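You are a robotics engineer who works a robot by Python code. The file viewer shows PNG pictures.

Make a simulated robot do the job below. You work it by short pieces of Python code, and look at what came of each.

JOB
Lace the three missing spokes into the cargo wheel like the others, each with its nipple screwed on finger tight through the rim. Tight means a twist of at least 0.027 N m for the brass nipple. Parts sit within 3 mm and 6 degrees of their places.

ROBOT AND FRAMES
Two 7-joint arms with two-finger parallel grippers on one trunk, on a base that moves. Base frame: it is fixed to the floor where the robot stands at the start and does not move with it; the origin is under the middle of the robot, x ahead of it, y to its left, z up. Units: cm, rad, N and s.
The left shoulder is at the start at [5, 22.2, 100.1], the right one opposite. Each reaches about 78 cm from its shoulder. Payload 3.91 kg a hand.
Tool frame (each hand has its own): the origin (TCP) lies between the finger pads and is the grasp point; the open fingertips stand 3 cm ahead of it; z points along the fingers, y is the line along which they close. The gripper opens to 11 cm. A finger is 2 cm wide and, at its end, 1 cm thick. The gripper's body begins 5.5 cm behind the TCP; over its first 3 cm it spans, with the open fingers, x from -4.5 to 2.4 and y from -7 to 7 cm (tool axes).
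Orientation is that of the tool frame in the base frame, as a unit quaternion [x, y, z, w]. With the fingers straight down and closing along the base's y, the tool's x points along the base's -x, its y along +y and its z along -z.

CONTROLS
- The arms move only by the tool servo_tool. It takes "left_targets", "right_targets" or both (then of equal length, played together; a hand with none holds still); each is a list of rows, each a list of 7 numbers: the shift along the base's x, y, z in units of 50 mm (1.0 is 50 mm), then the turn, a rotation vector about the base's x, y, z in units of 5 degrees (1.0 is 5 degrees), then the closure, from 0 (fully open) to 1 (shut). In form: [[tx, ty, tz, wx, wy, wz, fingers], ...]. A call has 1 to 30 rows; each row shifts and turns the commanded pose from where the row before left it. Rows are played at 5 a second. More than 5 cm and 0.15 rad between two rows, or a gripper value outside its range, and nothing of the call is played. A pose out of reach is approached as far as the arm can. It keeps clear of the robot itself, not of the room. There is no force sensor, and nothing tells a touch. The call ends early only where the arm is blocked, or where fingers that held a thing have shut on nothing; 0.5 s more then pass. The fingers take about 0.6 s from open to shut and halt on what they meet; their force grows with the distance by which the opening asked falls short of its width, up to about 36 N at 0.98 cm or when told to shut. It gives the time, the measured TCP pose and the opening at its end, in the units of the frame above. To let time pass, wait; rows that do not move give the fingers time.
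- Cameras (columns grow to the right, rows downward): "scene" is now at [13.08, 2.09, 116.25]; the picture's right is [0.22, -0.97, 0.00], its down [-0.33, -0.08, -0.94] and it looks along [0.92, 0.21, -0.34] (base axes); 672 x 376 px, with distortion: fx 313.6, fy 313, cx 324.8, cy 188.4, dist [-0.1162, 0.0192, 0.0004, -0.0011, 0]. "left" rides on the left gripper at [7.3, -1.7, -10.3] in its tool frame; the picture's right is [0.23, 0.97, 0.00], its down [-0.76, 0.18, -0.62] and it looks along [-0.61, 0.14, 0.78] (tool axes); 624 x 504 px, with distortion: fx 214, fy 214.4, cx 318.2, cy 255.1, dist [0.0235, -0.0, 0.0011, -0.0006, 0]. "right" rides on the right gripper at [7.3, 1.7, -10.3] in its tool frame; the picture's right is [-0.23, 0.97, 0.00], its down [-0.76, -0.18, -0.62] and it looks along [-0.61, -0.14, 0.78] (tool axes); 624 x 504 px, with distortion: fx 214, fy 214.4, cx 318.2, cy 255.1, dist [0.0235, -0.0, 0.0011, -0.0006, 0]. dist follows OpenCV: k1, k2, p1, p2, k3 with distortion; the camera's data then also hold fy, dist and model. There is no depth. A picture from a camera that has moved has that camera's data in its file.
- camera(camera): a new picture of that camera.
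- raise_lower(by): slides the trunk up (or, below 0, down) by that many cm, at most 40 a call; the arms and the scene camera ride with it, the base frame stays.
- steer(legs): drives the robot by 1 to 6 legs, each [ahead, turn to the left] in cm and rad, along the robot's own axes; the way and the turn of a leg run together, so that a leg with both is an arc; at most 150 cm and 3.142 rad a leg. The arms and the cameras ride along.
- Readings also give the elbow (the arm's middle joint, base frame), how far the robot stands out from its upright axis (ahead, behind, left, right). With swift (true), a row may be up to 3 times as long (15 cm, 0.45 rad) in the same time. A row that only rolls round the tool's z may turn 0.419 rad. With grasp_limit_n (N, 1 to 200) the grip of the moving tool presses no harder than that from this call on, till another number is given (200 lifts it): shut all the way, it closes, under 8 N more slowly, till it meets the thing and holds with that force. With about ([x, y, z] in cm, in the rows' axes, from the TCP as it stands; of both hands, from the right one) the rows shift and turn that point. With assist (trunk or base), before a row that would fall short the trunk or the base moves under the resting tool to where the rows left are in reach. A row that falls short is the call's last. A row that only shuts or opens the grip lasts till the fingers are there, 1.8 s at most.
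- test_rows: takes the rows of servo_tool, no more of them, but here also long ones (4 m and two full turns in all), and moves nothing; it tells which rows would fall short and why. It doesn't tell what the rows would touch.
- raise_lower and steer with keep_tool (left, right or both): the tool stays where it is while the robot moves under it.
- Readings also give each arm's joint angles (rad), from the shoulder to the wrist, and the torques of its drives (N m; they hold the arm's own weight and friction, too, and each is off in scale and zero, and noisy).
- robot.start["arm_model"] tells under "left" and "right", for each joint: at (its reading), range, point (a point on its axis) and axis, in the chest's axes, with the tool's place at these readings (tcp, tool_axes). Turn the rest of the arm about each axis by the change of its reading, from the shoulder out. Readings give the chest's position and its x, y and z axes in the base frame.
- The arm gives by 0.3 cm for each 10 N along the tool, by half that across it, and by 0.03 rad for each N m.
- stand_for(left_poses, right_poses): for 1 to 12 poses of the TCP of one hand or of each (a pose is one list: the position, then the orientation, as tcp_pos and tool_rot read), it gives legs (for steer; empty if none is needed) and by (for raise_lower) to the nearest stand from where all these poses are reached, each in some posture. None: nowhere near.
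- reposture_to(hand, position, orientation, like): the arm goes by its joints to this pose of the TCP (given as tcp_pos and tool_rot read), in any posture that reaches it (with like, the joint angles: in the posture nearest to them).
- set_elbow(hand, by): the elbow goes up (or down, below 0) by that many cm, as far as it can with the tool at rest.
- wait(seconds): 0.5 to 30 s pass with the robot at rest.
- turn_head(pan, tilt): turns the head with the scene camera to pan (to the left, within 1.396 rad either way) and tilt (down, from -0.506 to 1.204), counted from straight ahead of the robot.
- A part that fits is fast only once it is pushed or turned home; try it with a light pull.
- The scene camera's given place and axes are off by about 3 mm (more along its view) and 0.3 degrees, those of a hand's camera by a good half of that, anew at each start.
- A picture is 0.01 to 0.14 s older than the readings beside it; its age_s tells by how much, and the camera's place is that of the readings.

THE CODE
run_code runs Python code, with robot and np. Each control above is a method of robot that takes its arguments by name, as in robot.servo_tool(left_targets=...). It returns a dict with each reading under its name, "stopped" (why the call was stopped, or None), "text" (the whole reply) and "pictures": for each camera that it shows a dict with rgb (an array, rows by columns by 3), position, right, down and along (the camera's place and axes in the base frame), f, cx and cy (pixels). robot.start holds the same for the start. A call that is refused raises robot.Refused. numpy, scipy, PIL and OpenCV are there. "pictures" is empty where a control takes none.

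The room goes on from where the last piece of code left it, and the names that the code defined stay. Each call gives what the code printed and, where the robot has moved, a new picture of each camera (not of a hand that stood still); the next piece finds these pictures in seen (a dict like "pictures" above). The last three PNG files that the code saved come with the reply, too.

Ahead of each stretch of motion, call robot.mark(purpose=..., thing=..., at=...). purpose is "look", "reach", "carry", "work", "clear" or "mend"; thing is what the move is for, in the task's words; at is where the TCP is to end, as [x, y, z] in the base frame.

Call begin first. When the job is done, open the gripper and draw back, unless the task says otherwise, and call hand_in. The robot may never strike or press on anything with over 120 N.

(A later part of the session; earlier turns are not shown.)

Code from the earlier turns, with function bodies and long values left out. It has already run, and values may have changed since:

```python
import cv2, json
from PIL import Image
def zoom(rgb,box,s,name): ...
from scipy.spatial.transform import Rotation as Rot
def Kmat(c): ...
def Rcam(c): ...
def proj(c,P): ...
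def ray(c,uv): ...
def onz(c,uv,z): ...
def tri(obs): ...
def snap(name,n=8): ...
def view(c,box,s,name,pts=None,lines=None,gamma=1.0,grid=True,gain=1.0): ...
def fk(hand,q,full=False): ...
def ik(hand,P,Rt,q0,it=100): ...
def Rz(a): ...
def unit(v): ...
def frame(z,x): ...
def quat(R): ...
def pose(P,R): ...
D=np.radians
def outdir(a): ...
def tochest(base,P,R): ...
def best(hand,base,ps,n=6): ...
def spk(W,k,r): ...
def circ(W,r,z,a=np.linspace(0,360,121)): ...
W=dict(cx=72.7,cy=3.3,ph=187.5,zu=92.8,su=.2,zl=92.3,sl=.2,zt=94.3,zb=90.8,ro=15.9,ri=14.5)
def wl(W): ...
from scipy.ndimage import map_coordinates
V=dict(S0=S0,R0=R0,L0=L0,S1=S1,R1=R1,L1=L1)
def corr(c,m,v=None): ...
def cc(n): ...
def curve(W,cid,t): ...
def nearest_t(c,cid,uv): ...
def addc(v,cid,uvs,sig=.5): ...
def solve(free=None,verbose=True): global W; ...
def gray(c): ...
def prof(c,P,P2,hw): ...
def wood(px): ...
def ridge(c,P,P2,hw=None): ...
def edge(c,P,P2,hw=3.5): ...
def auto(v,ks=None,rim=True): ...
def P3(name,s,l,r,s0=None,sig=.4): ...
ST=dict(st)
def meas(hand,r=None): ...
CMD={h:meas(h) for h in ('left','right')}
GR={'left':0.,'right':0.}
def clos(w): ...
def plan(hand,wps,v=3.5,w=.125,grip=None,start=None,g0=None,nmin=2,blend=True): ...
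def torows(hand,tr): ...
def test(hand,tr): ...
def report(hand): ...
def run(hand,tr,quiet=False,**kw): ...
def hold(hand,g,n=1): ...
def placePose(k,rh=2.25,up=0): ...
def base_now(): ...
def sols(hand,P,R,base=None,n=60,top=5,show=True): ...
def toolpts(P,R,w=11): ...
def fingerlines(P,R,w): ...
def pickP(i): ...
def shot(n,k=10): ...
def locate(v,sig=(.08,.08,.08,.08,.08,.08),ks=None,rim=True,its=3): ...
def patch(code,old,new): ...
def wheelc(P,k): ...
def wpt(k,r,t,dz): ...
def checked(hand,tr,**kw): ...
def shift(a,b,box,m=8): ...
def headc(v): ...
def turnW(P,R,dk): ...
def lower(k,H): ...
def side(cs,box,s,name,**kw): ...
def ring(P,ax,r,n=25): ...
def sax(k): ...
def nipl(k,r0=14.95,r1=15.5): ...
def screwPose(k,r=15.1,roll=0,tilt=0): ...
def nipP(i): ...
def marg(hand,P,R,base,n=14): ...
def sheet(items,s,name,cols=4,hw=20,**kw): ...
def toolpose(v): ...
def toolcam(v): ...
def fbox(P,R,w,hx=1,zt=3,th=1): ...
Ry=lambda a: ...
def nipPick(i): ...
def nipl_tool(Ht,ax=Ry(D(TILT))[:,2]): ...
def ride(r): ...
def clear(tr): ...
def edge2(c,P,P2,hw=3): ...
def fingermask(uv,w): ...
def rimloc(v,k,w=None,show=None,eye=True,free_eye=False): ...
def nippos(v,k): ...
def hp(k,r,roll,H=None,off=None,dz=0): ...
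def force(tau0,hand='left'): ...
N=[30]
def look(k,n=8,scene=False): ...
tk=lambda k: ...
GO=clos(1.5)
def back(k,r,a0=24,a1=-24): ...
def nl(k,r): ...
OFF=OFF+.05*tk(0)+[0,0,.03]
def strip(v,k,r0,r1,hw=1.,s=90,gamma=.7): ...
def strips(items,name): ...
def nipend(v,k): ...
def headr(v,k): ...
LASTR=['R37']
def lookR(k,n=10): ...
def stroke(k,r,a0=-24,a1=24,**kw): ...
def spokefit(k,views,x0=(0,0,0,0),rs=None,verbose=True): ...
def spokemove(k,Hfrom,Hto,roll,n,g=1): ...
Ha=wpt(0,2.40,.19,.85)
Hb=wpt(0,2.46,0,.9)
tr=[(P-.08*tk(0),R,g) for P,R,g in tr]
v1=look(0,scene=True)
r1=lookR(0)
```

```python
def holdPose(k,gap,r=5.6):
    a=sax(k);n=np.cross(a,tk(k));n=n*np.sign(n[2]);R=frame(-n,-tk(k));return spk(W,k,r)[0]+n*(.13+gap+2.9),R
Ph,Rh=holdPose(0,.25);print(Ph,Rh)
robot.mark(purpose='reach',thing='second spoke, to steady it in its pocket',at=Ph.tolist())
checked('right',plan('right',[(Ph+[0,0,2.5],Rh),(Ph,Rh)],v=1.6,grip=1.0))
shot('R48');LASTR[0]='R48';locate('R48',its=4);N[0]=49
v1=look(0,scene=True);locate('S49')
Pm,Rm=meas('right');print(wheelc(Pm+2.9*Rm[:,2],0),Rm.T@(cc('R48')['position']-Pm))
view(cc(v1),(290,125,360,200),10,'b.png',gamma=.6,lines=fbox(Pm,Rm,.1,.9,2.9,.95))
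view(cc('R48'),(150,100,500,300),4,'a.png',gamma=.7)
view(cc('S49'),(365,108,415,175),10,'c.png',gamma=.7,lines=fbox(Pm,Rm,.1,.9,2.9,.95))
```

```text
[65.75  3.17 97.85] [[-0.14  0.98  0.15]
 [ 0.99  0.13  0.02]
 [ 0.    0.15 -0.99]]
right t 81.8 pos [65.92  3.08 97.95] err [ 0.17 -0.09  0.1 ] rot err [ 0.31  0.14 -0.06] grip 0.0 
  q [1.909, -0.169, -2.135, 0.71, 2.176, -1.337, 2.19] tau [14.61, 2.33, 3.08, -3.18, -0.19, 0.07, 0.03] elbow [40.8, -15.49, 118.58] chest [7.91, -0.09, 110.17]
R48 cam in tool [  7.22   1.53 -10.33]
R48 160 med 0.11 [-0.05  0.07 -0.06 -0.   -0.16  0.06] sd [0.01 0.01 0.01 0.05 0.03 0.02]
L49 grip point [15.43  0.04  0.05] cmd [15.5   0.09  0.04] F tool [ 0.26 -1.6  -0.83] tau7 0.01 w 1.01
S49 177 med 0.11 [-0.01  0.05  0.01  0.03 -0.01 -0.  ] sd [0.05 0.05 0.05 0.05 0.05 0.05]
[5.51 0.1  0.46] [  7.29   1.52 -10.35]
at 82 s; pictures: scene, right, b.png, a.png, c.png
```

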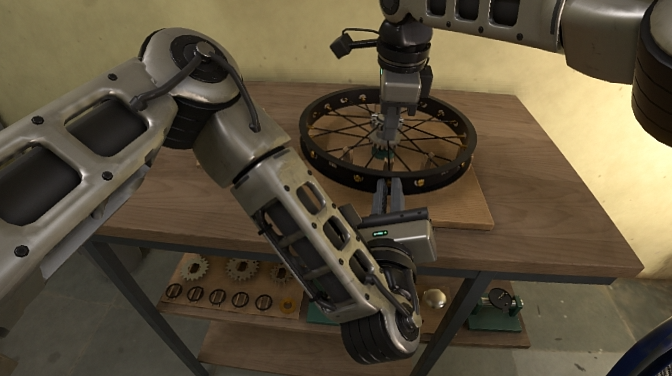

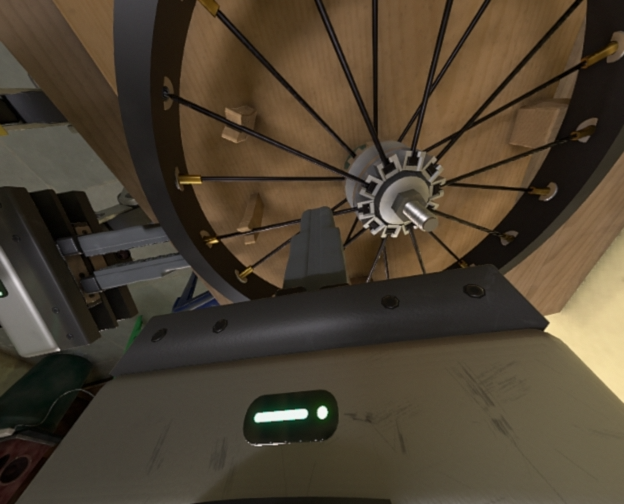

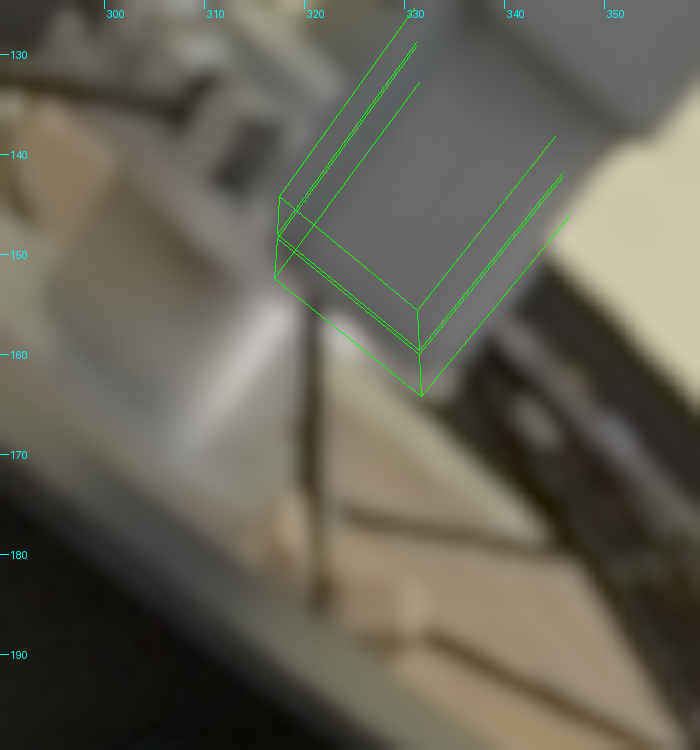

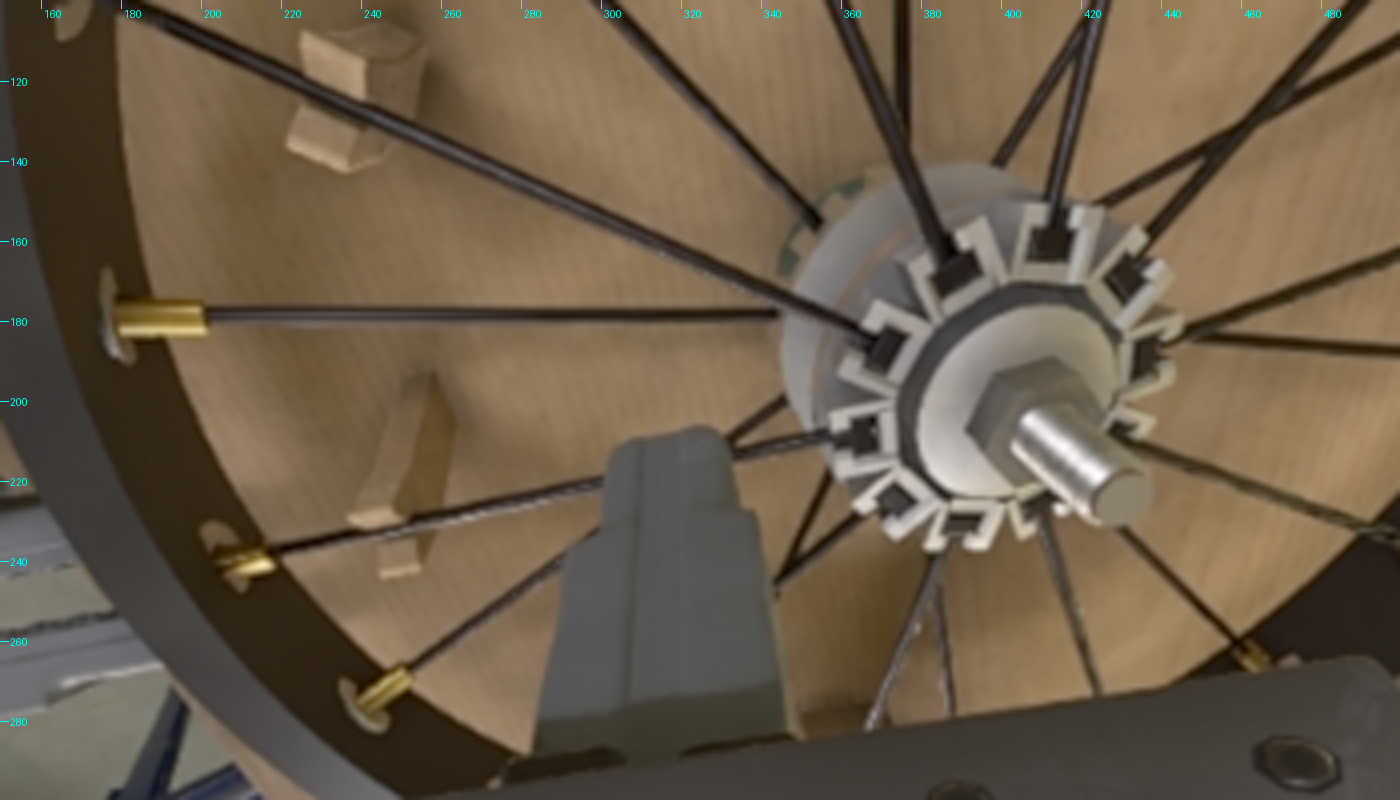

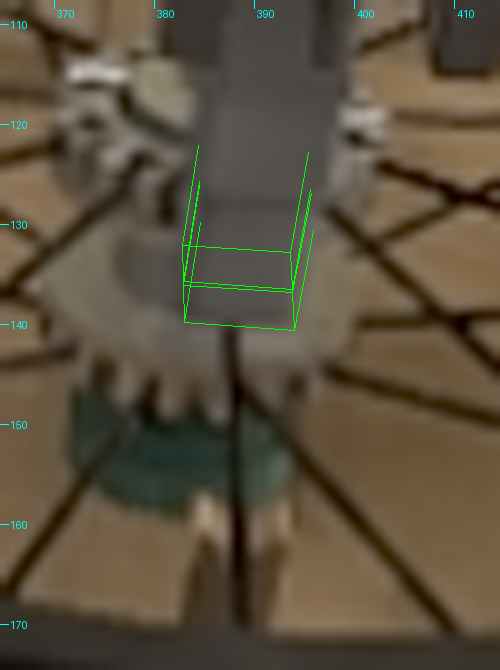

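```python
P,R=CMD['right'];run('right',[(P+R[:,2]*d,R,1) for d in (.18,.3)])
robot.mark(purpose='work',thing='first nipple, screwing it on',at=CMD['left'][0].tolist())
H0=wpt(0,2.38,0,0);sh=-.07*tk(0)+[0,0,-.04]
P0_,R0_=CMD['left'];CMD['left']=(P0_+sh,R0_);tr=spokemove(0,H0,H0,48,6);CMD['left']=(P0_,R0_)
run('left',tr)
def nipend(v,k):
    _,a,rr=strip(v,k,12.8,14.0,hw=.12,s=100);y=(a[...,0]+a[...,1]-2*a[...,2]).mean(0)
    g=np.gradient(cv2.GaussianBlur(y[None],(0,0),2)[0]);i=g[:95].argmax();w=np.clip(g[max(0,i-15):i+16]-.3*g[i],0,None);return w@rr[max(0,i-15):i+16]/w.sum()
print([round(nipend('R48',k),3) for k in (0,19,1)])
v1=look(0);r1=lookR(0)
TILT=8.
back(0,15.52)
v2=look(0);r2=lookR(0)
side([cc('L49'),cc(v1),cc(v2)],(305,200,335,235),16,'a.png',gamma=.8,gain=2.2)
strips([('R48',0),(r1,0),(r2,0),(r2,19)],'b.png')
```

```text
right t 82.4 pos [65.8  3.1 97.8] err [ 0.   -0.08  0.25] rot err [ 0.31  0.14 -0.06] grip 0.0 
  q [1.906, -0.168, -2.135, 0.714, 2.175, -1.332, 2.194] tau [14.01, 2.13, 3.07, -3.31, -0.16, 0.07, -0.03] elbow [40.88, -15.74, 118.64] chest [7.91, -0.1, 110.17]
left t 83.9 pos [54.1   1.47 93.23] err [ 0.08 -0.15  0.17] rot err [0.35 0.07 0.02] grip 1.01 
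  q [1.799, -0.182, -2.384, 1.913, 0.459, -1.965, -1.011] tau [11.38, 1.87, 2.08, -0.81, 0.09, -1.4, 0.0] elbow [41.35, 15.3, 115.34] chest [7.92, -0.13, 110.2]
[np.float64(13.625), np.float64(13.314), np.float64(13.345)]
L50 grip point [15.37  0.02  0.09] cmd [15.51 -0.12  0.09] F tool [ 0.58  3.43 -1.66] tau7 0.0 w 1.01
R51 nipple end 13.608 head 2.283
L52 grip point [15.45 -0.06  0.03] cmd [15.52  0.    0.  ] F tool [-1.05 -2.59 -0.2 ] tau7 0.05 w 1.47
R53 nipple end 13.592 head 2.291
at 86 s; pictures: scene, left, a.png, b.png
```

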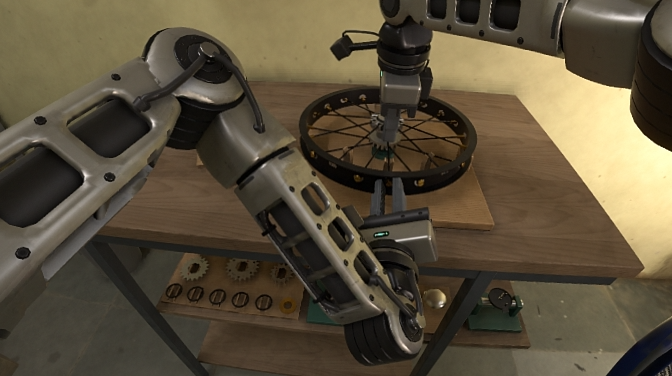

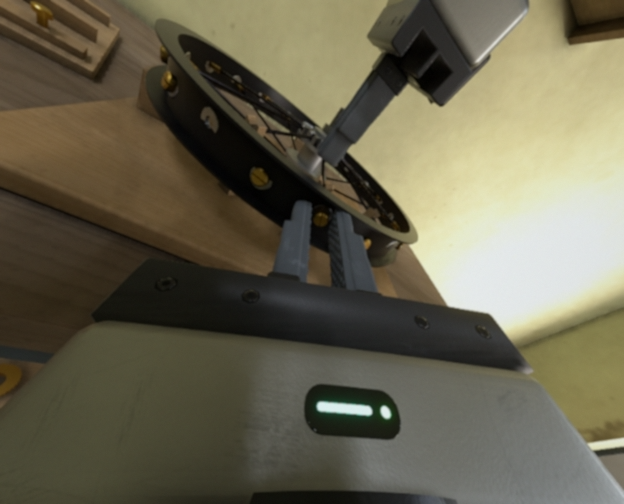

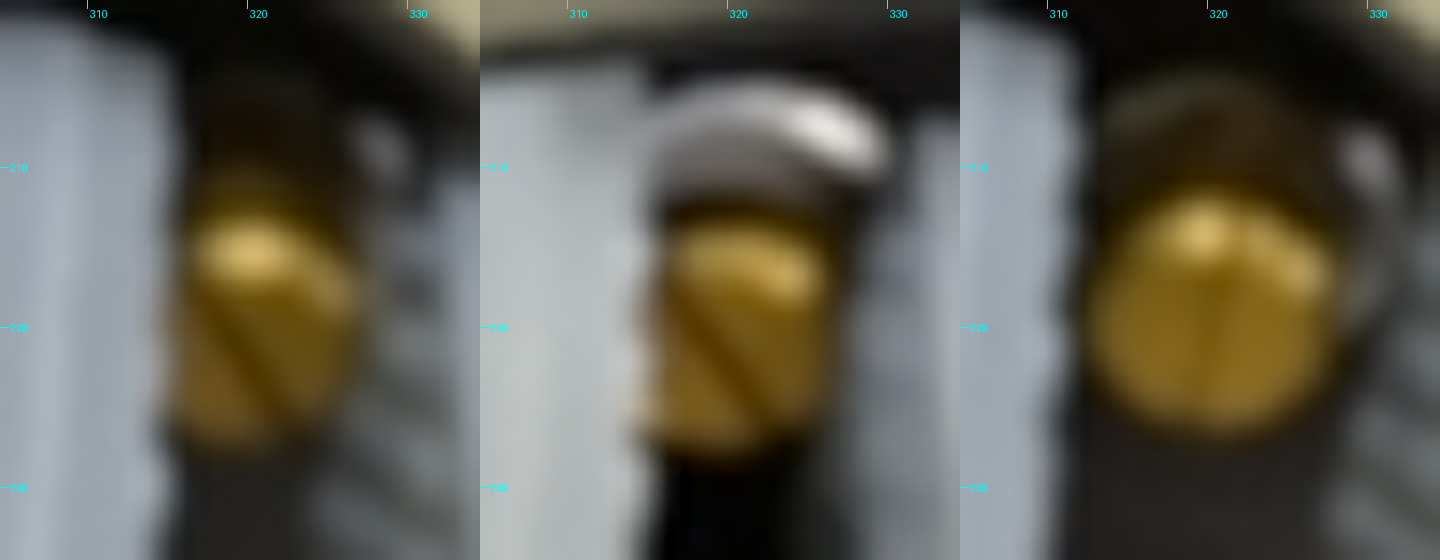

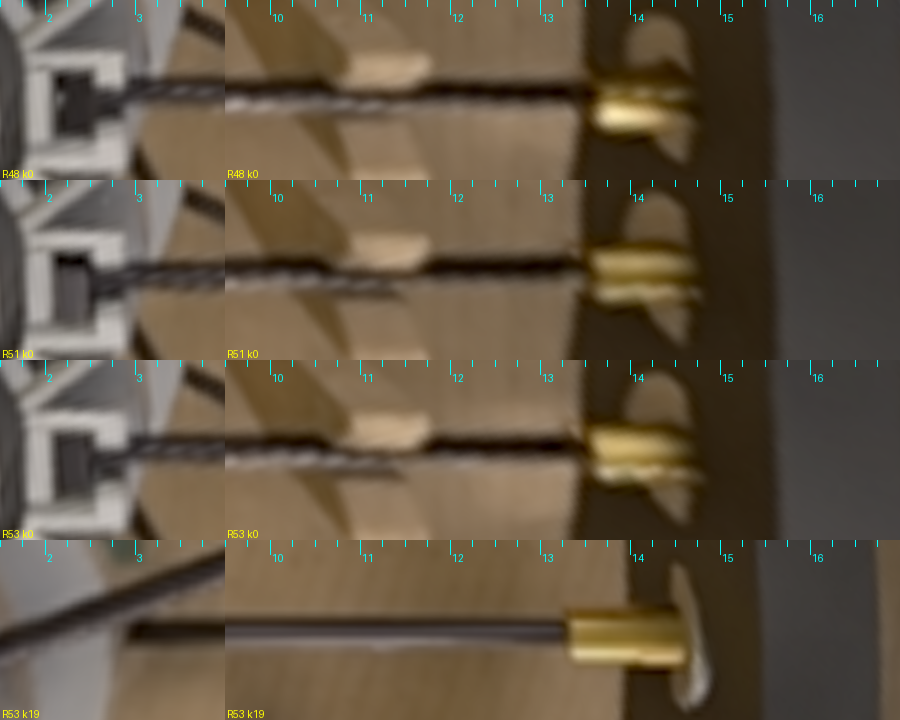

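```python
print(cc('R53')['position']-cc('R48')['position'])
def slot(v):
    g=V[v]['rgbf'][...,:2].mean(2).astype(float);tc_=toolcam(v);best_=(-1e9,)
    s=np.linspace(-.33,.33,9);res=[]
    for x0 in np.arange(-.2,.25,.04):
      for y0 in (-.1,-.05,0,.05):
        for a in np.arange(0,180,3.):
            d=np.array([-np.sin(D(a)),np.cos(D(a))]);n=np.array([d[1],-d[0]])
            res.append((x0,y0,a,d,n))
    Q=np.array([[[[x0+t*d[0]+o*n[0],y0+t*d[1]+o*n[1],2.42] for t in s] for o in (-.14,0,.14)] for x0,y0,a,d,n in res])
    uv=proj(tc_,Q.reshape(-1,3));I=map_coordinates(g,[uv[:,1],uv[:,0]],order=1).reshape(len(res),3,len(s))
    sc=np.clip(np.minimum(I[:,0],I[:,2])-I[:,1],-6,6).mean(1);i=sc.argmax();return res[i][2],round(res[i][0],2),round(sc[i],1)
print([slot(v) for v in ('L29','L33','L34','L37','L40','L49','L50','L52')])
LOG=[]
def cycle(k,r,rb=None,a=24,force_n=None,goback=True):
    run('left',hold('left',1.0),quiet=True,**({'grasp_limit_n':force_n} if force_n else {}))
    v0='L%d'%N[0];N[0]+=1;V[v0]=snap('left',8)
    stroke(k,r,-a,a)
    v1=look(k);r1=lookR(k);s0,s1=slot(v0),slot(v1);slip=(s0[0]-s1[0]+90)%180-90;print('   slot',s0,s1,'slip',slip)
    LOG.append((v0,v1,r1))
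    if goback and abs(slip)<12: back(k,rb or r,a,-a)
    return slip
def showlog(n,k):
    ims=[]
    for j in (0,1):
        side([cc(l[j]) for l in LOG[-n:]],(307,202,333,233),9,'_u.bmp',gamma=.8,gain=2.2,grid=False);ims.append(np.array(Image.open('_u.bmp')))
    Image.fromarray(np.vstack(ims)).save('a.png');strips([(l[2],k) for l in LOG[-n:]],'b.png')
OFF=OFF+[0,0,-.04]
for i in range(3):
    if abs(cycle(0,15.46,15.48))>=12: break
showlog(i+1,0)
```

```text
[ 0.03 -0.03 -0.25]
[(np.float64(0.0), np.float64(-0.16), np.float64(4.1)), (np.float64(177.0), np.float64(-0.16), np.float64(4.0)), (np.float64(48.0), np.float64(-0.2), np.float64(5.9)), (np.float64(45.0), np.float64(-0.16), np.float64(6.0)), (np.float64(102.0), np.float64(-0.04), np.float64(3.2)), (np.float64(45.0), np.float64(0.04), np.float64(6.0)), (np.float64(45.0), np.float64(-0.08), np.float64(6.0)), (np.float64(90.0), np.float64(0.04), np.float64(3.5))]
L55 grip point [15.41  0.03  0.02] cmd [15.46 -0.    0.  ] F tool [-0.14 -0.24 -3.8 ] tau7 -0.02 w 1.01
R56 nipple end 13.529 head 2.284
   slot (np.float64(90.0), np.float64(0.04), np.float64(2.6)) (np.float64(84.0), np.float64(-0.08), np.float64(1.0)) slip 6.0
L58 grip point [15.35  0.05 -0.  ] cmd [15.46 -0.    0.  ] F tool [-0.56 -0.38 -1.85] tau7 0.03 w 1.0
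R59 nipple end 13.526 head 2.303
   slot (np.float64(129.0), np.float64(0.0), np.float64(5.0)) (np.float64(129.0), np.float64(0.0), np.float64(3.8)) slip 0.0
L61 grip point [15.36  0.02 -0.03] cmd [15.46 -0.    0.  ] F tool [-0.97 -0.14 -2.51] tau7 0.0 w 1.03
R62 nipple end 13.485 head 2.291
   slot (np.float64(174.0), np.float64(0.04), np.float64(5.7)) (np.float64(171.0), np.float64(0.04), np.float64(5.9)) slip 3.0
at 99 s; pictures: scene, a.png, b.png
```

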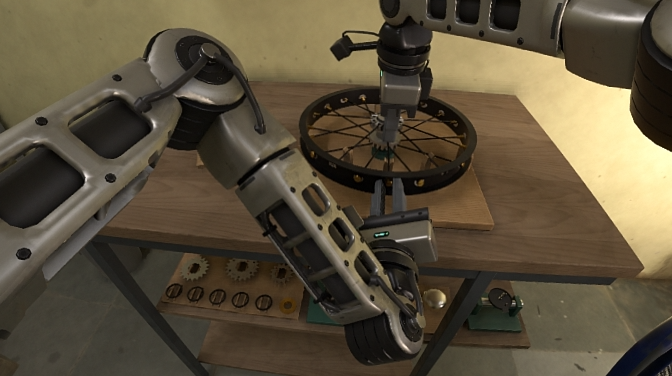

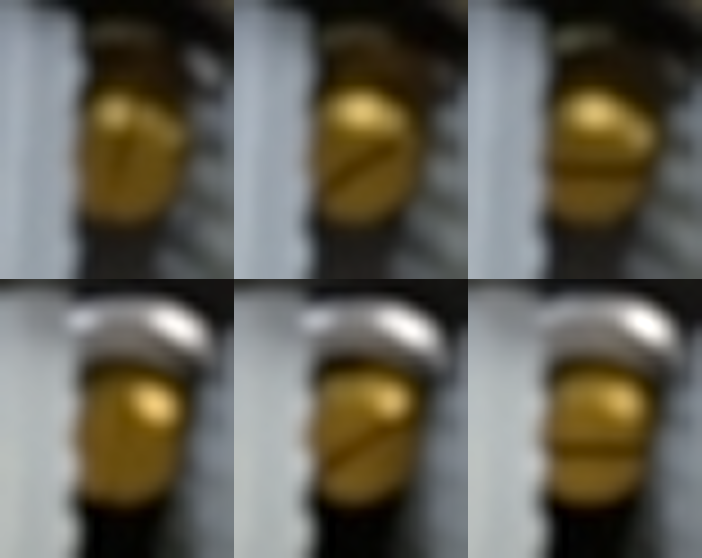

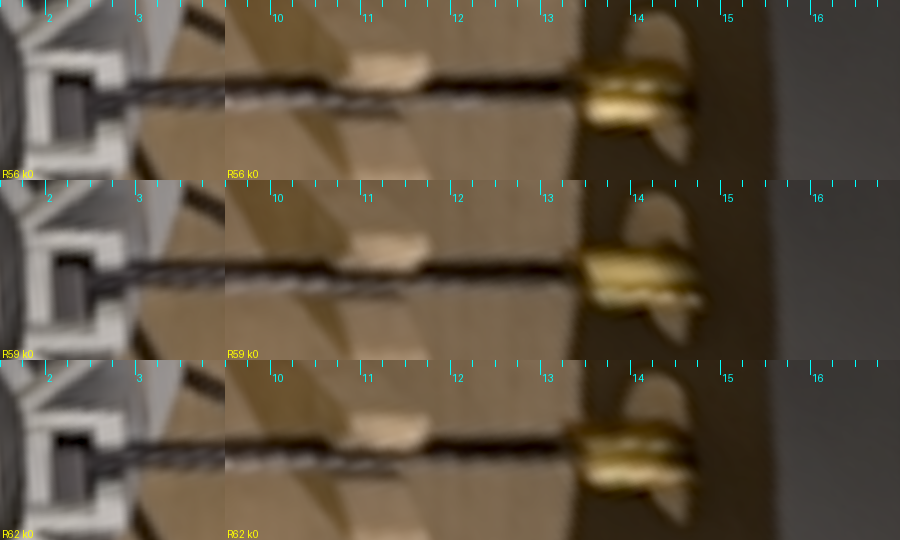

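```python
side([cc(v) for v in ('R48','R53','R62')],(350,175,385,230),13,'c.png',gamma=.6)
```

```text
at 99 s; pictures: c.png
```

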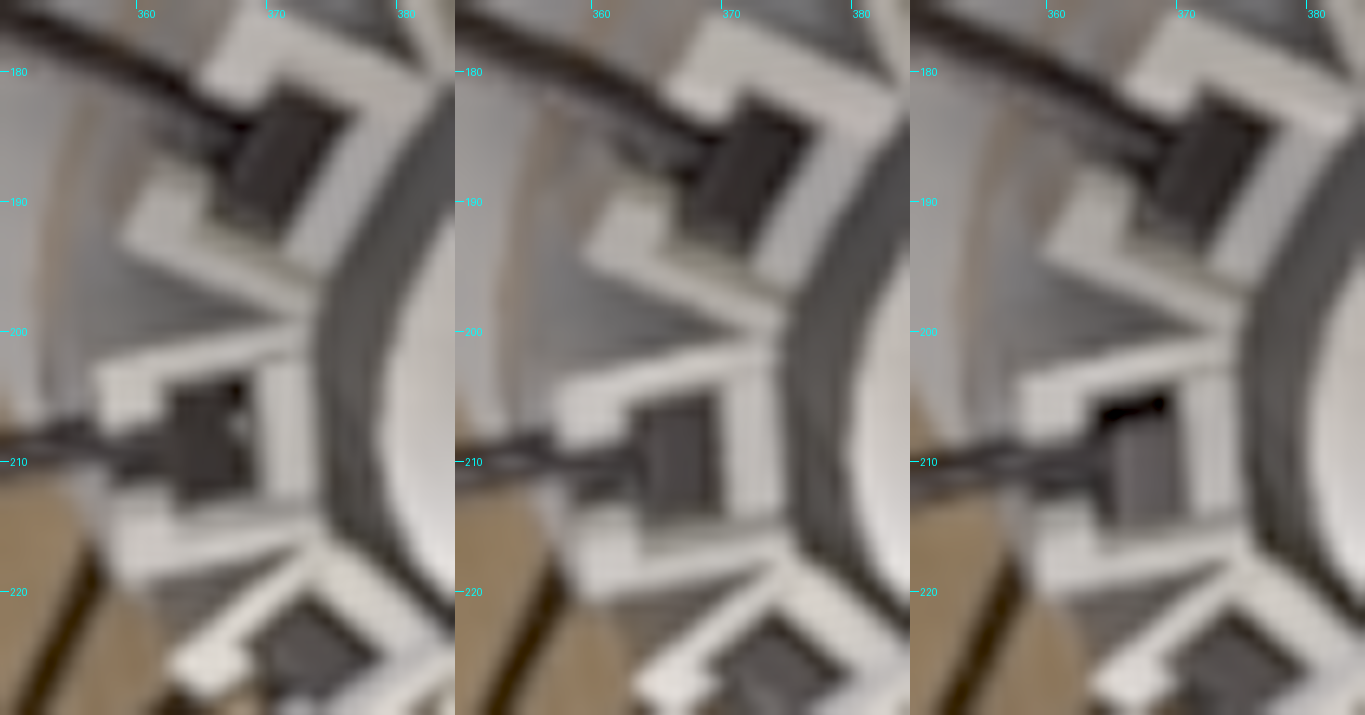

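```python
def gripPose(k,lean,up=0,r=5.6,z=2.3):
    a=sax(k);n=np.cross(a,tk(k));n=n*np.sign(n[2]);R=Rot.from_rotvec(a*D(lean)).as_matrix()@frame(-n,-a)
    return spk(W,k,r)[0]-R[:,2]*(z+up),R
Pg,Rg=gripPose(0,20);print(Pg,Rg)
P,R=CMD['right']
robot.mark(purpose='reach',thing='second spoke, to hold it square',at=Pg.tolist())
tr=plan('right',[(P+[0,0,1.2],R)],nmin=1,v=3)[-1:]
tr+=plan('right',[gripPose(0,20,2.2)],start=tr[-1][:2],grip=clos(2.2))
tr+=[(*gripPose(0,20,u),clos(2.2)) for u in (1.5,.6,0)]
checked('right',tr)
def lookH(k,hand='right'):
    v='%s%d'%(hand[0].upper(),N[0]);N[0]+=1;shot(v);LASTR[0]=v;locate(v,its=4);return v
r1=lookH(0)
view(cc(r1),(270,90,370,290),6,'a.png',gamma=.7,pts=spk(W,0,[2.4,5.6,11,13.3]))
view(cc(r1),(305,235,365,285),16,'b.png',gamma=.6)
```

```text
[66.02  2.42 96.74] [[-0.98 -0.18  0.09]
 [-0.13  0.92  0.36]
 [-0.15  0.34 -0.93]]
right t 102.7 pos [66.04  2.33 96.99] err [ 0.02 -0.09  0.25] rot err [0.11 0.31 0.21] grip 2.18 
  q [1.747, 0.096, -1.777, 0.895, 2.035, -1.22, 0.569] tau [15.12, 0.14, 4.81, -0.98, 0.06, 0.23, 0.04] elbow [42.42, -23.13, 115.01] chest [8.14, -0.03, 110.19]
R63 cam in tool [  7.43   1.59 -10.26]
R63 100 med 0.14 [ 0.11  0.01  0.13 -0.05 -0.02  0.03] sd [0.01 0.02 0.01 0.05 0.04 0.04]
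at 103 s; pictures: scene, right, a.png, b.png
```

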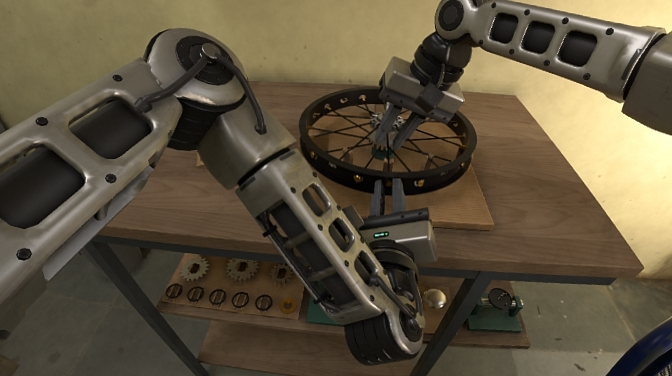

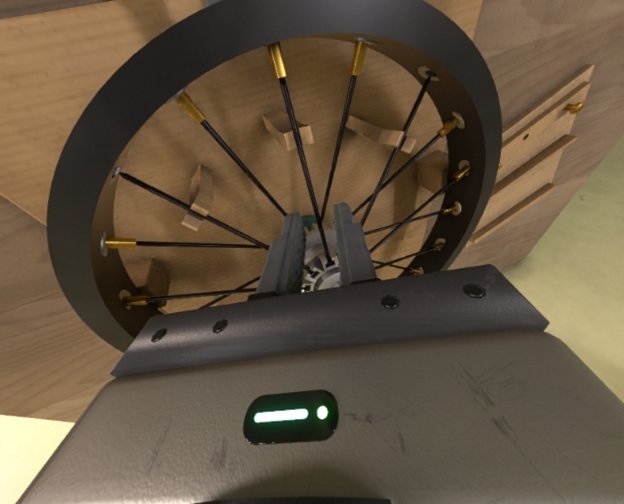

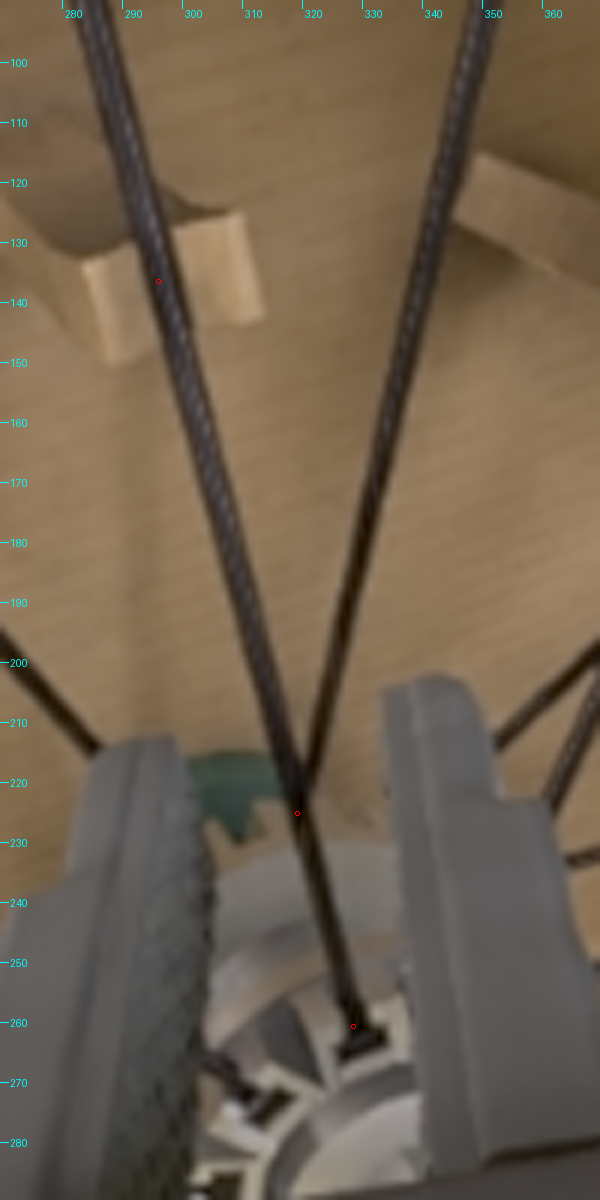

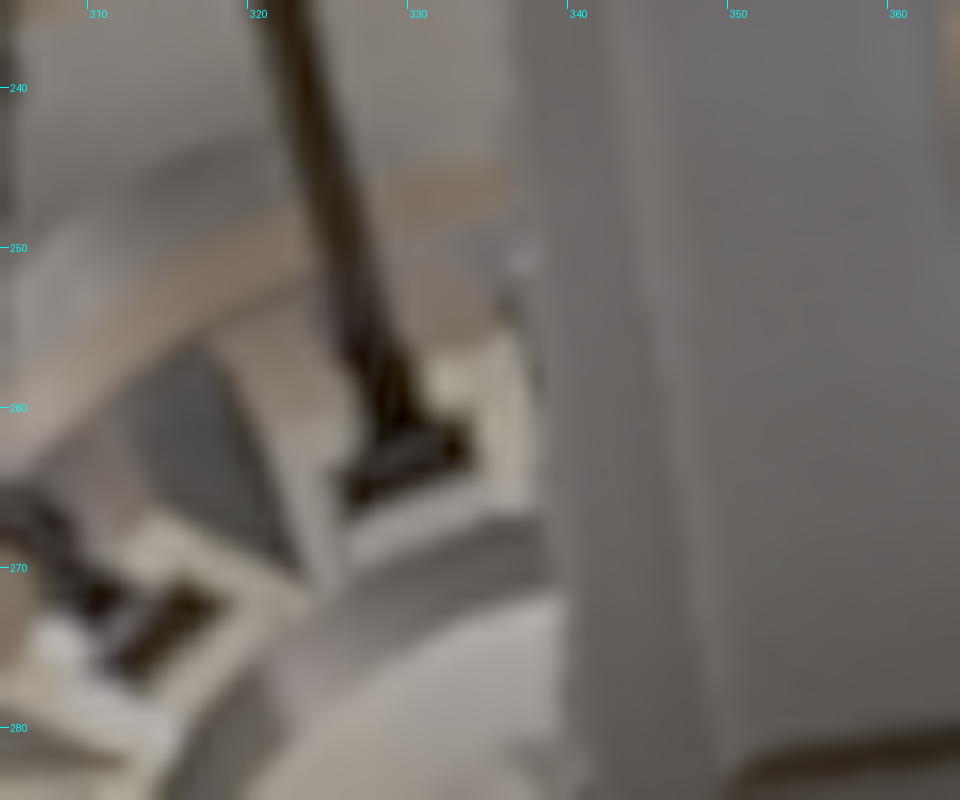

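```python
print([round(nipend(r1,k),3) for k in (0,19,1)])
robot.mark(purpose='work',thing='second spoke held, first nipple screwed on',at=CMD['left'][0].tolist())
P,R=CMD['right']
run('right',hold('right',1.0)+[(P+.08*R[:,0]+[0,0,-.04],R,1)])
TAUR=np.array(ST['right_joint torques'])
lookR(0)
for i in range(3):
    if abs(cycle(0,15.44,15.45))>=12: break
showlog(i+1,0);print(force(TAUR,'right'))
```

```text
[np.float64(13.383), np.float64(13.223), np.float64(13.193)]
right t 104.1 pos [66.02  2.34 97.  ] err [ 0.07 -0.07  0.31] rot err [0.   0.19 0.18] grip 0.16 
  q [1.747, 0.098, -1.777, 0.897, 2.033, -1.218, 0.571] tau [13.67, 0.66, 4.61, -0.93, 0.02, 0.24, 0.07] elbow [42.42, -23.13, 115.01] chest [8.13, -0.03, 110.19]
code59:6: RuntimeWarning: invalid value encountered in scalar divide
  _,a,rr=strip(v,k,1.75,2.75,hw=.3,s=100);g=a.mean(2);g=np.r_[g[5:15],g[-15:-5]].mean(0);w=np.clip(np.percentile(g,70)*.8-g,0,None);return w@rr/w.sum()
R64 nipple end 13.380 head nan
L66 grip point [15.41  0.06 -0.03] cmd [15.44 -0.    0.  ] F tool [-1.7  -1.71 -3.39] tau7 0.08 w 0.98
R67 nipple end 13.378 head nan
   slot (np.float64(24.0), np.float64(0.08), np.float64(5.6)) (np.float64(21.0), np.float64(0.08), np.float64(5.9)) slip 3.0
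L69 grip point [15.37 -0.01 -0.  ] cmd [15.44 -0.    0.  ] F tool [-0.88 -0.25 -2.27] tau7 0.0 w 0.98
R70 nipple end 13.409 head nan
   slot (np.float64(54.0), np.float64(0.12), np.float64(5.3)) (np.float64(63.0), np.float64(0.16), np.float64(5.0)) slip -9.0
L72 grip point [15.36  0.03 -0.06] cmd [15.44 -0.    0.  ] F tool [-1.28 -0.11 -4.62] tau7 -0.03 w 1.0
R73 nipple end 13.371 head nan
   slot (np.float64(120.0), np.float64(0.08), np.float64(5.3)) (np.float64(126.0), np.float64(0.12), np.float64(4.1)) slip -6.0
[-0.73  0.19  0.13]
at 118 s; pictures: scene, right, a.png, b.png
```

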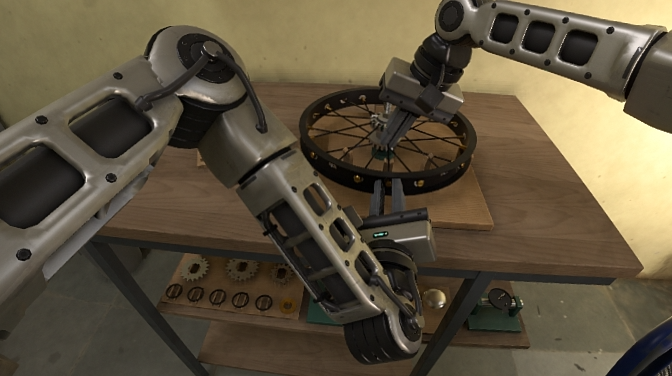

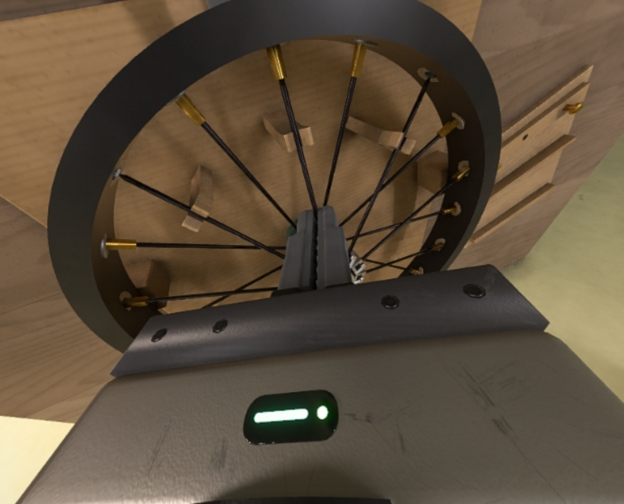

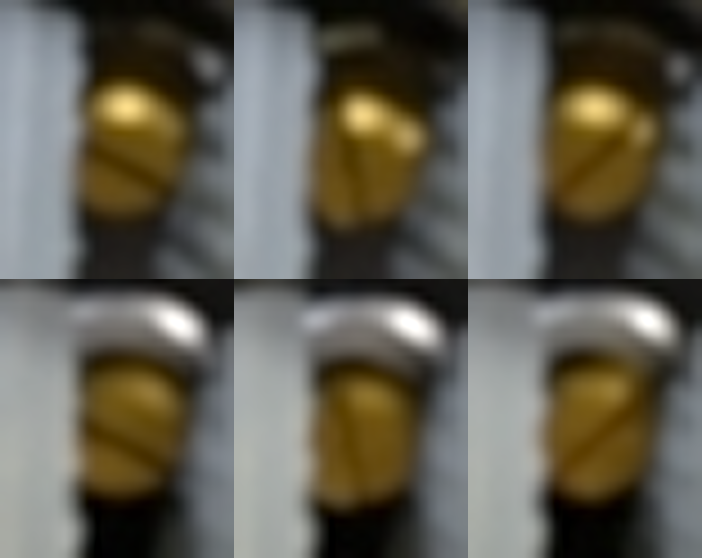

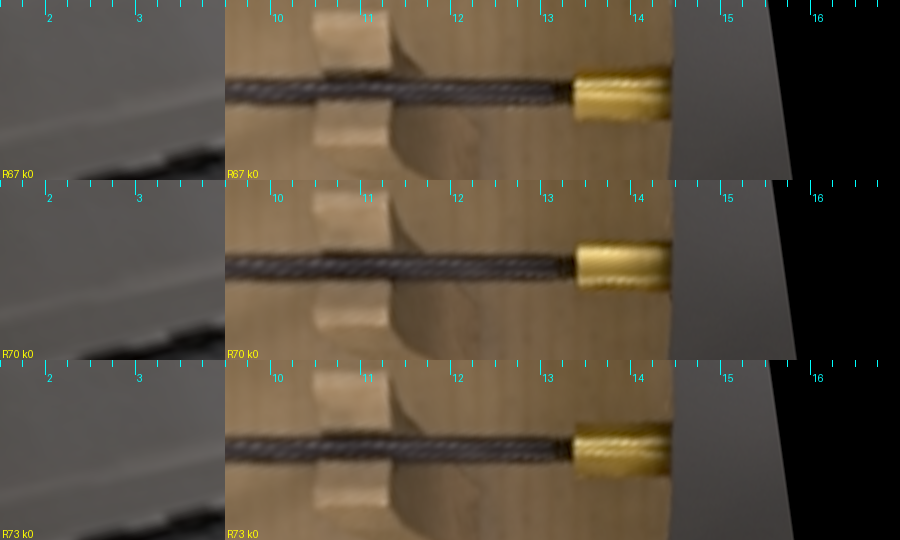

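```python
def headr(v,k): return 0.
Image.fromarray(np.vstack([strip(v,k,12.2,14.8,hw=.36,s=220,gamma=.5)[0] for v,k in [('R63',0),('R64',0),('R67',0),('R70',0),('R73',0),('R73',1),('R73',19)]])).save('a.png')
def mark(v,k):
    _,a,rr=strip(v,k,12.6,13.5,hw=.05,s=100);b=a[...,2].mean(0);return b[::5].round(0)
for v in ('R63','R64','R67','R70','R73'): print(v,mark(v,0))
Image.fromarray(np.vstack([strip(v,k,11.5,14.8,hw=.36,s=220,gamma=.5)[0] for v,k in [('R73',2),('R73',18)]])).save('b.png')
```

```text
R63 [29. 31. 33. 32. 36. 33. 35. 35. 31. 29. 25. 11.  3.  2.  0. -2. 35. 48. 39.]
R64 [36. 34. 37. 37. 34. 34. 31. 29. 27. 25. 21.  8.  4.  4.  2.  3. 70. 81. 73.]
R67 [32. 27. 26. 25. 22. 22. 20. 19. 18. 19. 13.  5.  1.  1.  1.  3. 60. 68. 68.]
R70 [21. 25. 23. 26. 24. 23. 23. 20. 19. 18. 16. 14.  7.  7.  3. -0.  6. 39. 30.]
R73 [25. 28. 26. 27. 24. 22. 21. 19. 18. 17. 14.  6.  3.  4.  0.  4. 63. 56. 58.]
at 118 s; pictures: a.png, b.png
```

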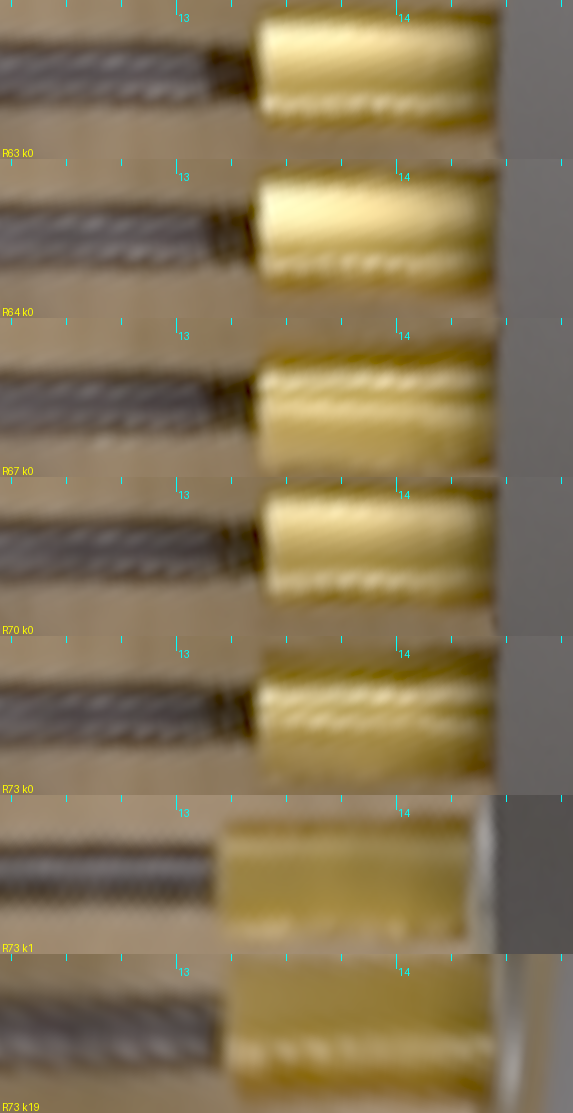

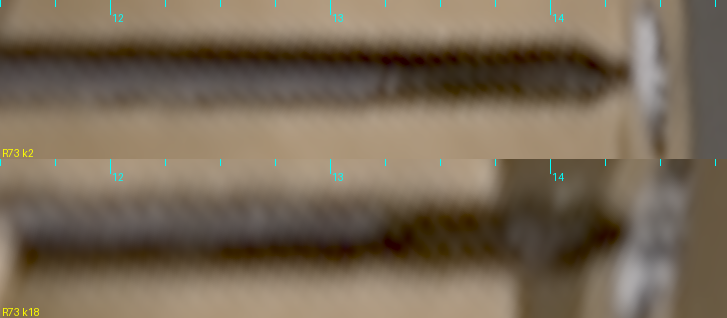

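```python
TILT=4.
def rp(k,r,roll,dz=0):
    P,R=hp(k,r,0,dz=dz);return P,R@Rz(D(roll))
def rollrows(P,R0_,a0,a1,g):
    n=int(np.ceil(abs(a1-a0)/23.5));return [(P,R0_@Rz(D(a)),g) for a in np.linspace(a0,a1,n+1)[1:]]
Pc,Rc=rp(0,15.5,0)
run('left',plan('left',[rp(0,15.5,-30)]),quiet=True)
v0=look(0);TAU0=np.array(ST['left_joint torques'])
run('left',hold('left',1.0)+rollrows(Pc,Rc,-30,30,1.0))
v1=look(0);r1=lookR(0);print(mark(r1,0))
run('left',hold('left',GO),quiet=True)
v2=look(0)
side([cc(v0),cc(v1),cc(v2)],(290,190,350,240),8,'a.png',gamma=.6,gain=2.2)
```

```text
L74 grip point [15.22 -0.18 -0.06] cmd [15.5   0.01  0.01] F tool [ 2.74 -2.11 -0.78] tau7 1.68 w 1.54
left t 124.7 pos [54.05  1.56 92.79] err [ 0.01 -0.07  0.06] rot err [0.18 0.28 0.39] grip 0.98 
  q [1.785, -0.206, -2.447, 1.906, 0.393, -1.995, -1.082] tau [10.81, 0.62, 2.73, -0.66, -0.52, -0.79, 0.02] elbow [41.48, 14.91, 114.55] chest [8.01, -0.02, 109.97]
L75 grip point [15.37 -0.01 -0.03] cmd [15.5  -0.02 -0.01] F tool [-0.04  3.   -0.77] tau7 0.02 w 0.98
R76 nipple end 13.362 head 0.000
[26. 28. 26. 29. 26. 27. 27. 25. 23. 20. 18.  9.  4.  2. -1. 11. 52. 40. 37.]
L77 grip point [15.37  0.02 -0.05] cmd [15.5  -0.02 -0.01] F tool [-0.31  4.61 -1.19] tau7 -0.07 w 1.17
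at 125 s; pictures: scene, left, a.png
```

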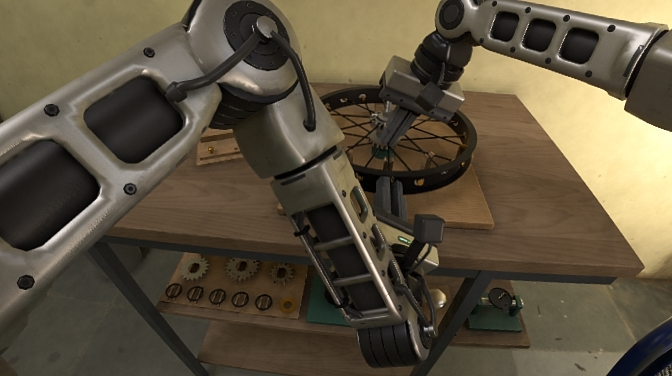

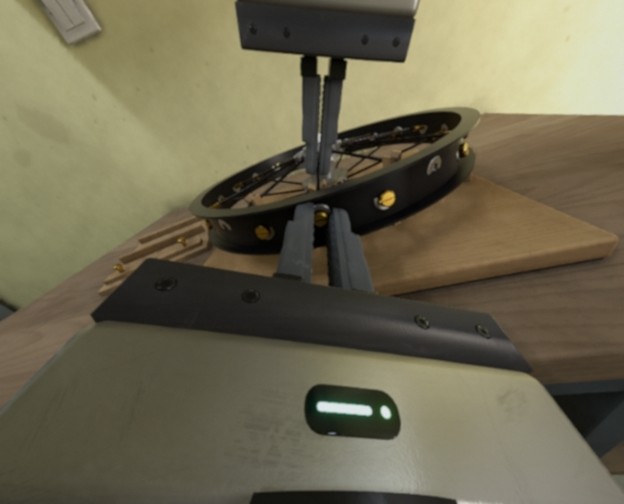

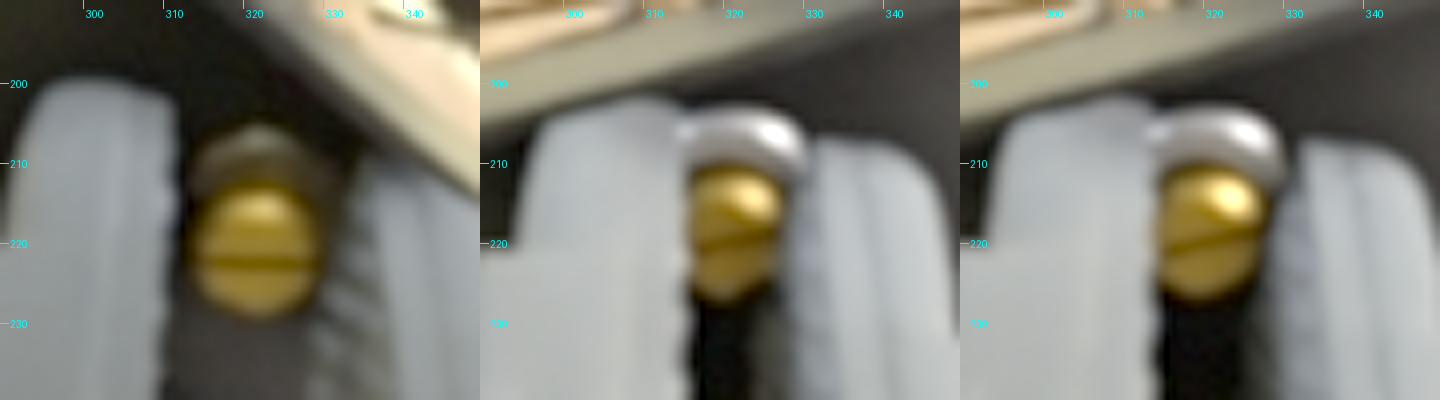

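```python
GO=clos(1.38);AM_=24.
def rr3(P,R0_,a0,a1,g): return [(P,R0_@Rz(D(a0+(a1-a0)*f)),g) for f in (.35,.8,1)]
def ratchet(hand,P,R0_,n,a0=AM_,**kw):
    tr=[]
    for i in range(n):
        Re=R0_@Rz(D(a0 if i==0 else AM_))
        if i or GR[hand]==1: tr+=[(P,Re,GO)]
        tr+=rr3(P,R0_,a0 if i==0 else AM_,-AM_,GO)+[(P,R0_@Rz(D(-AM_)),1.)]+rr3(P,R0_,-AM_,AM_,1.)
    run(hand,tr,quiet=True,**kw)
def expo(v,k):
    _,a,rr=strip(v,k,12.7,13.6,hw=.06,s=100);b=a[...,2].mean(0);e=nipend(v,k);hi=np.median(b[15:35]);i=np.where((b<.5*hi+1)&(rr>13))[0]
    return (round(rr[i[0]],3) if len(i) else None),round(e,3)
robot.mark(purpose='work',thing='first nipple, screwing it on',at=Pc.tolist())
TAU0=np.array([11.2,1.0,2.9,-.65,-.5,-.78,0])
print([expo(v,0) for v in ('R63','R64','R67','R70','R73','R76')],slot('L77'))
ratchet('left',Pc,Rc,3,a0=30);report('left')
v1=look(0);r1=lookR(0);print(expo(r1,0),slot(v1))
side([cc('L77'),cc(v1)],(290,190,350,240),8,'a.png',gamma=.6,gain=2.2)
```

```text
[(np.float64(13.13), np.float64(13.383)), (np.float64(13.13), np.float64(13.38)), (np.float64(13.12), np.float64(13.378)), (np.float64(13.18), np.float64(13.409)), (np.float64(13.13), np.float64(13.371)), (np.float64(13.14), np.float64(13.362))] (np.float64(153.0), np.float64(0.04), np.float64(5.9))
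Traceback (most recent call last):
  File "code73", line 17, in <module>
    ratchet('left',Pc,Rc,3,a0=30);report('left')
    ~~~~~~~^^^^^^^^^^^^^^^^^^^^^^
  File "code73", line 10, in ratchet
    run(hand,tr,quiet=True,**kw)
    ~~~^^^^^^^^^^^^^^^^^^^^^^^^^
  File "code13", line 31, in run
    t=tr[i:i+30]; r=robot.servo_tool(**{hand+'_targets':torows(hand,t)},**kw); ST.update(r)
                    ~~~~~~~~~~~~~~~~^^^^^^^^^^^^^^^^^^^^^^^^^^^^^^^^^^^^^^^^^
Refused: row 2 steps farther than a row can; nothing moved
at 125 s; pictures: scene
```

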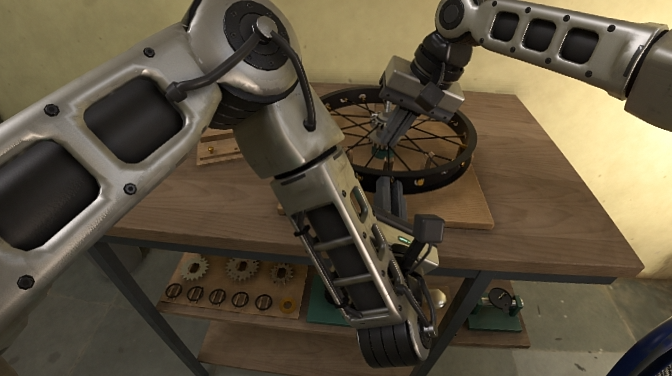

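```python
def rr3(P,R0_,a0,a1,g): return [(P,R0_@Rz(D(a0+(a1-a0)*f)),g) for f in (.38,.79,1)]
ratchet('left',Pc,Rc,3,a0=30);report('left')
v1=look(0);r1=lookR(0);print(expo(r1,0),slot(v1))
side([cc('L77'),cc(v1)],(290,190,350,240),8,'a.png',gamma=.6,gain=2.2)
```

```text
left t 132.3 pos [54.06  1.56 92.75] err [ 0.02 -0.07  0.02] rot err [ 0.45 -0.21 -0.  ] grip 1.0 
  q [1.775, -0.202, -2.45, 1.901, 0.377, -2.002, -0.984] tau [10.1, 0.65, 2.76, -0.76, -0.26, -0.2, -0.01] elbow [41.68, 15.03, 114.08] chest [8.01, 0.0, 110.08]
L78 grip point [15.35 -0.01 -0.06] cmd [15.5  -0.01 -0.01] F tool [ 2.34 -1.77 -1.11] tau7 -0.01 w 1.0
R79 nipple end 13.379 head 0.000
(np.float64(13.18), np.float64(13.379)) (np.float64(108.0), np.float64(0.04), np.float64(4.4))
at 132 s; pictures: scene, left, a.png
```

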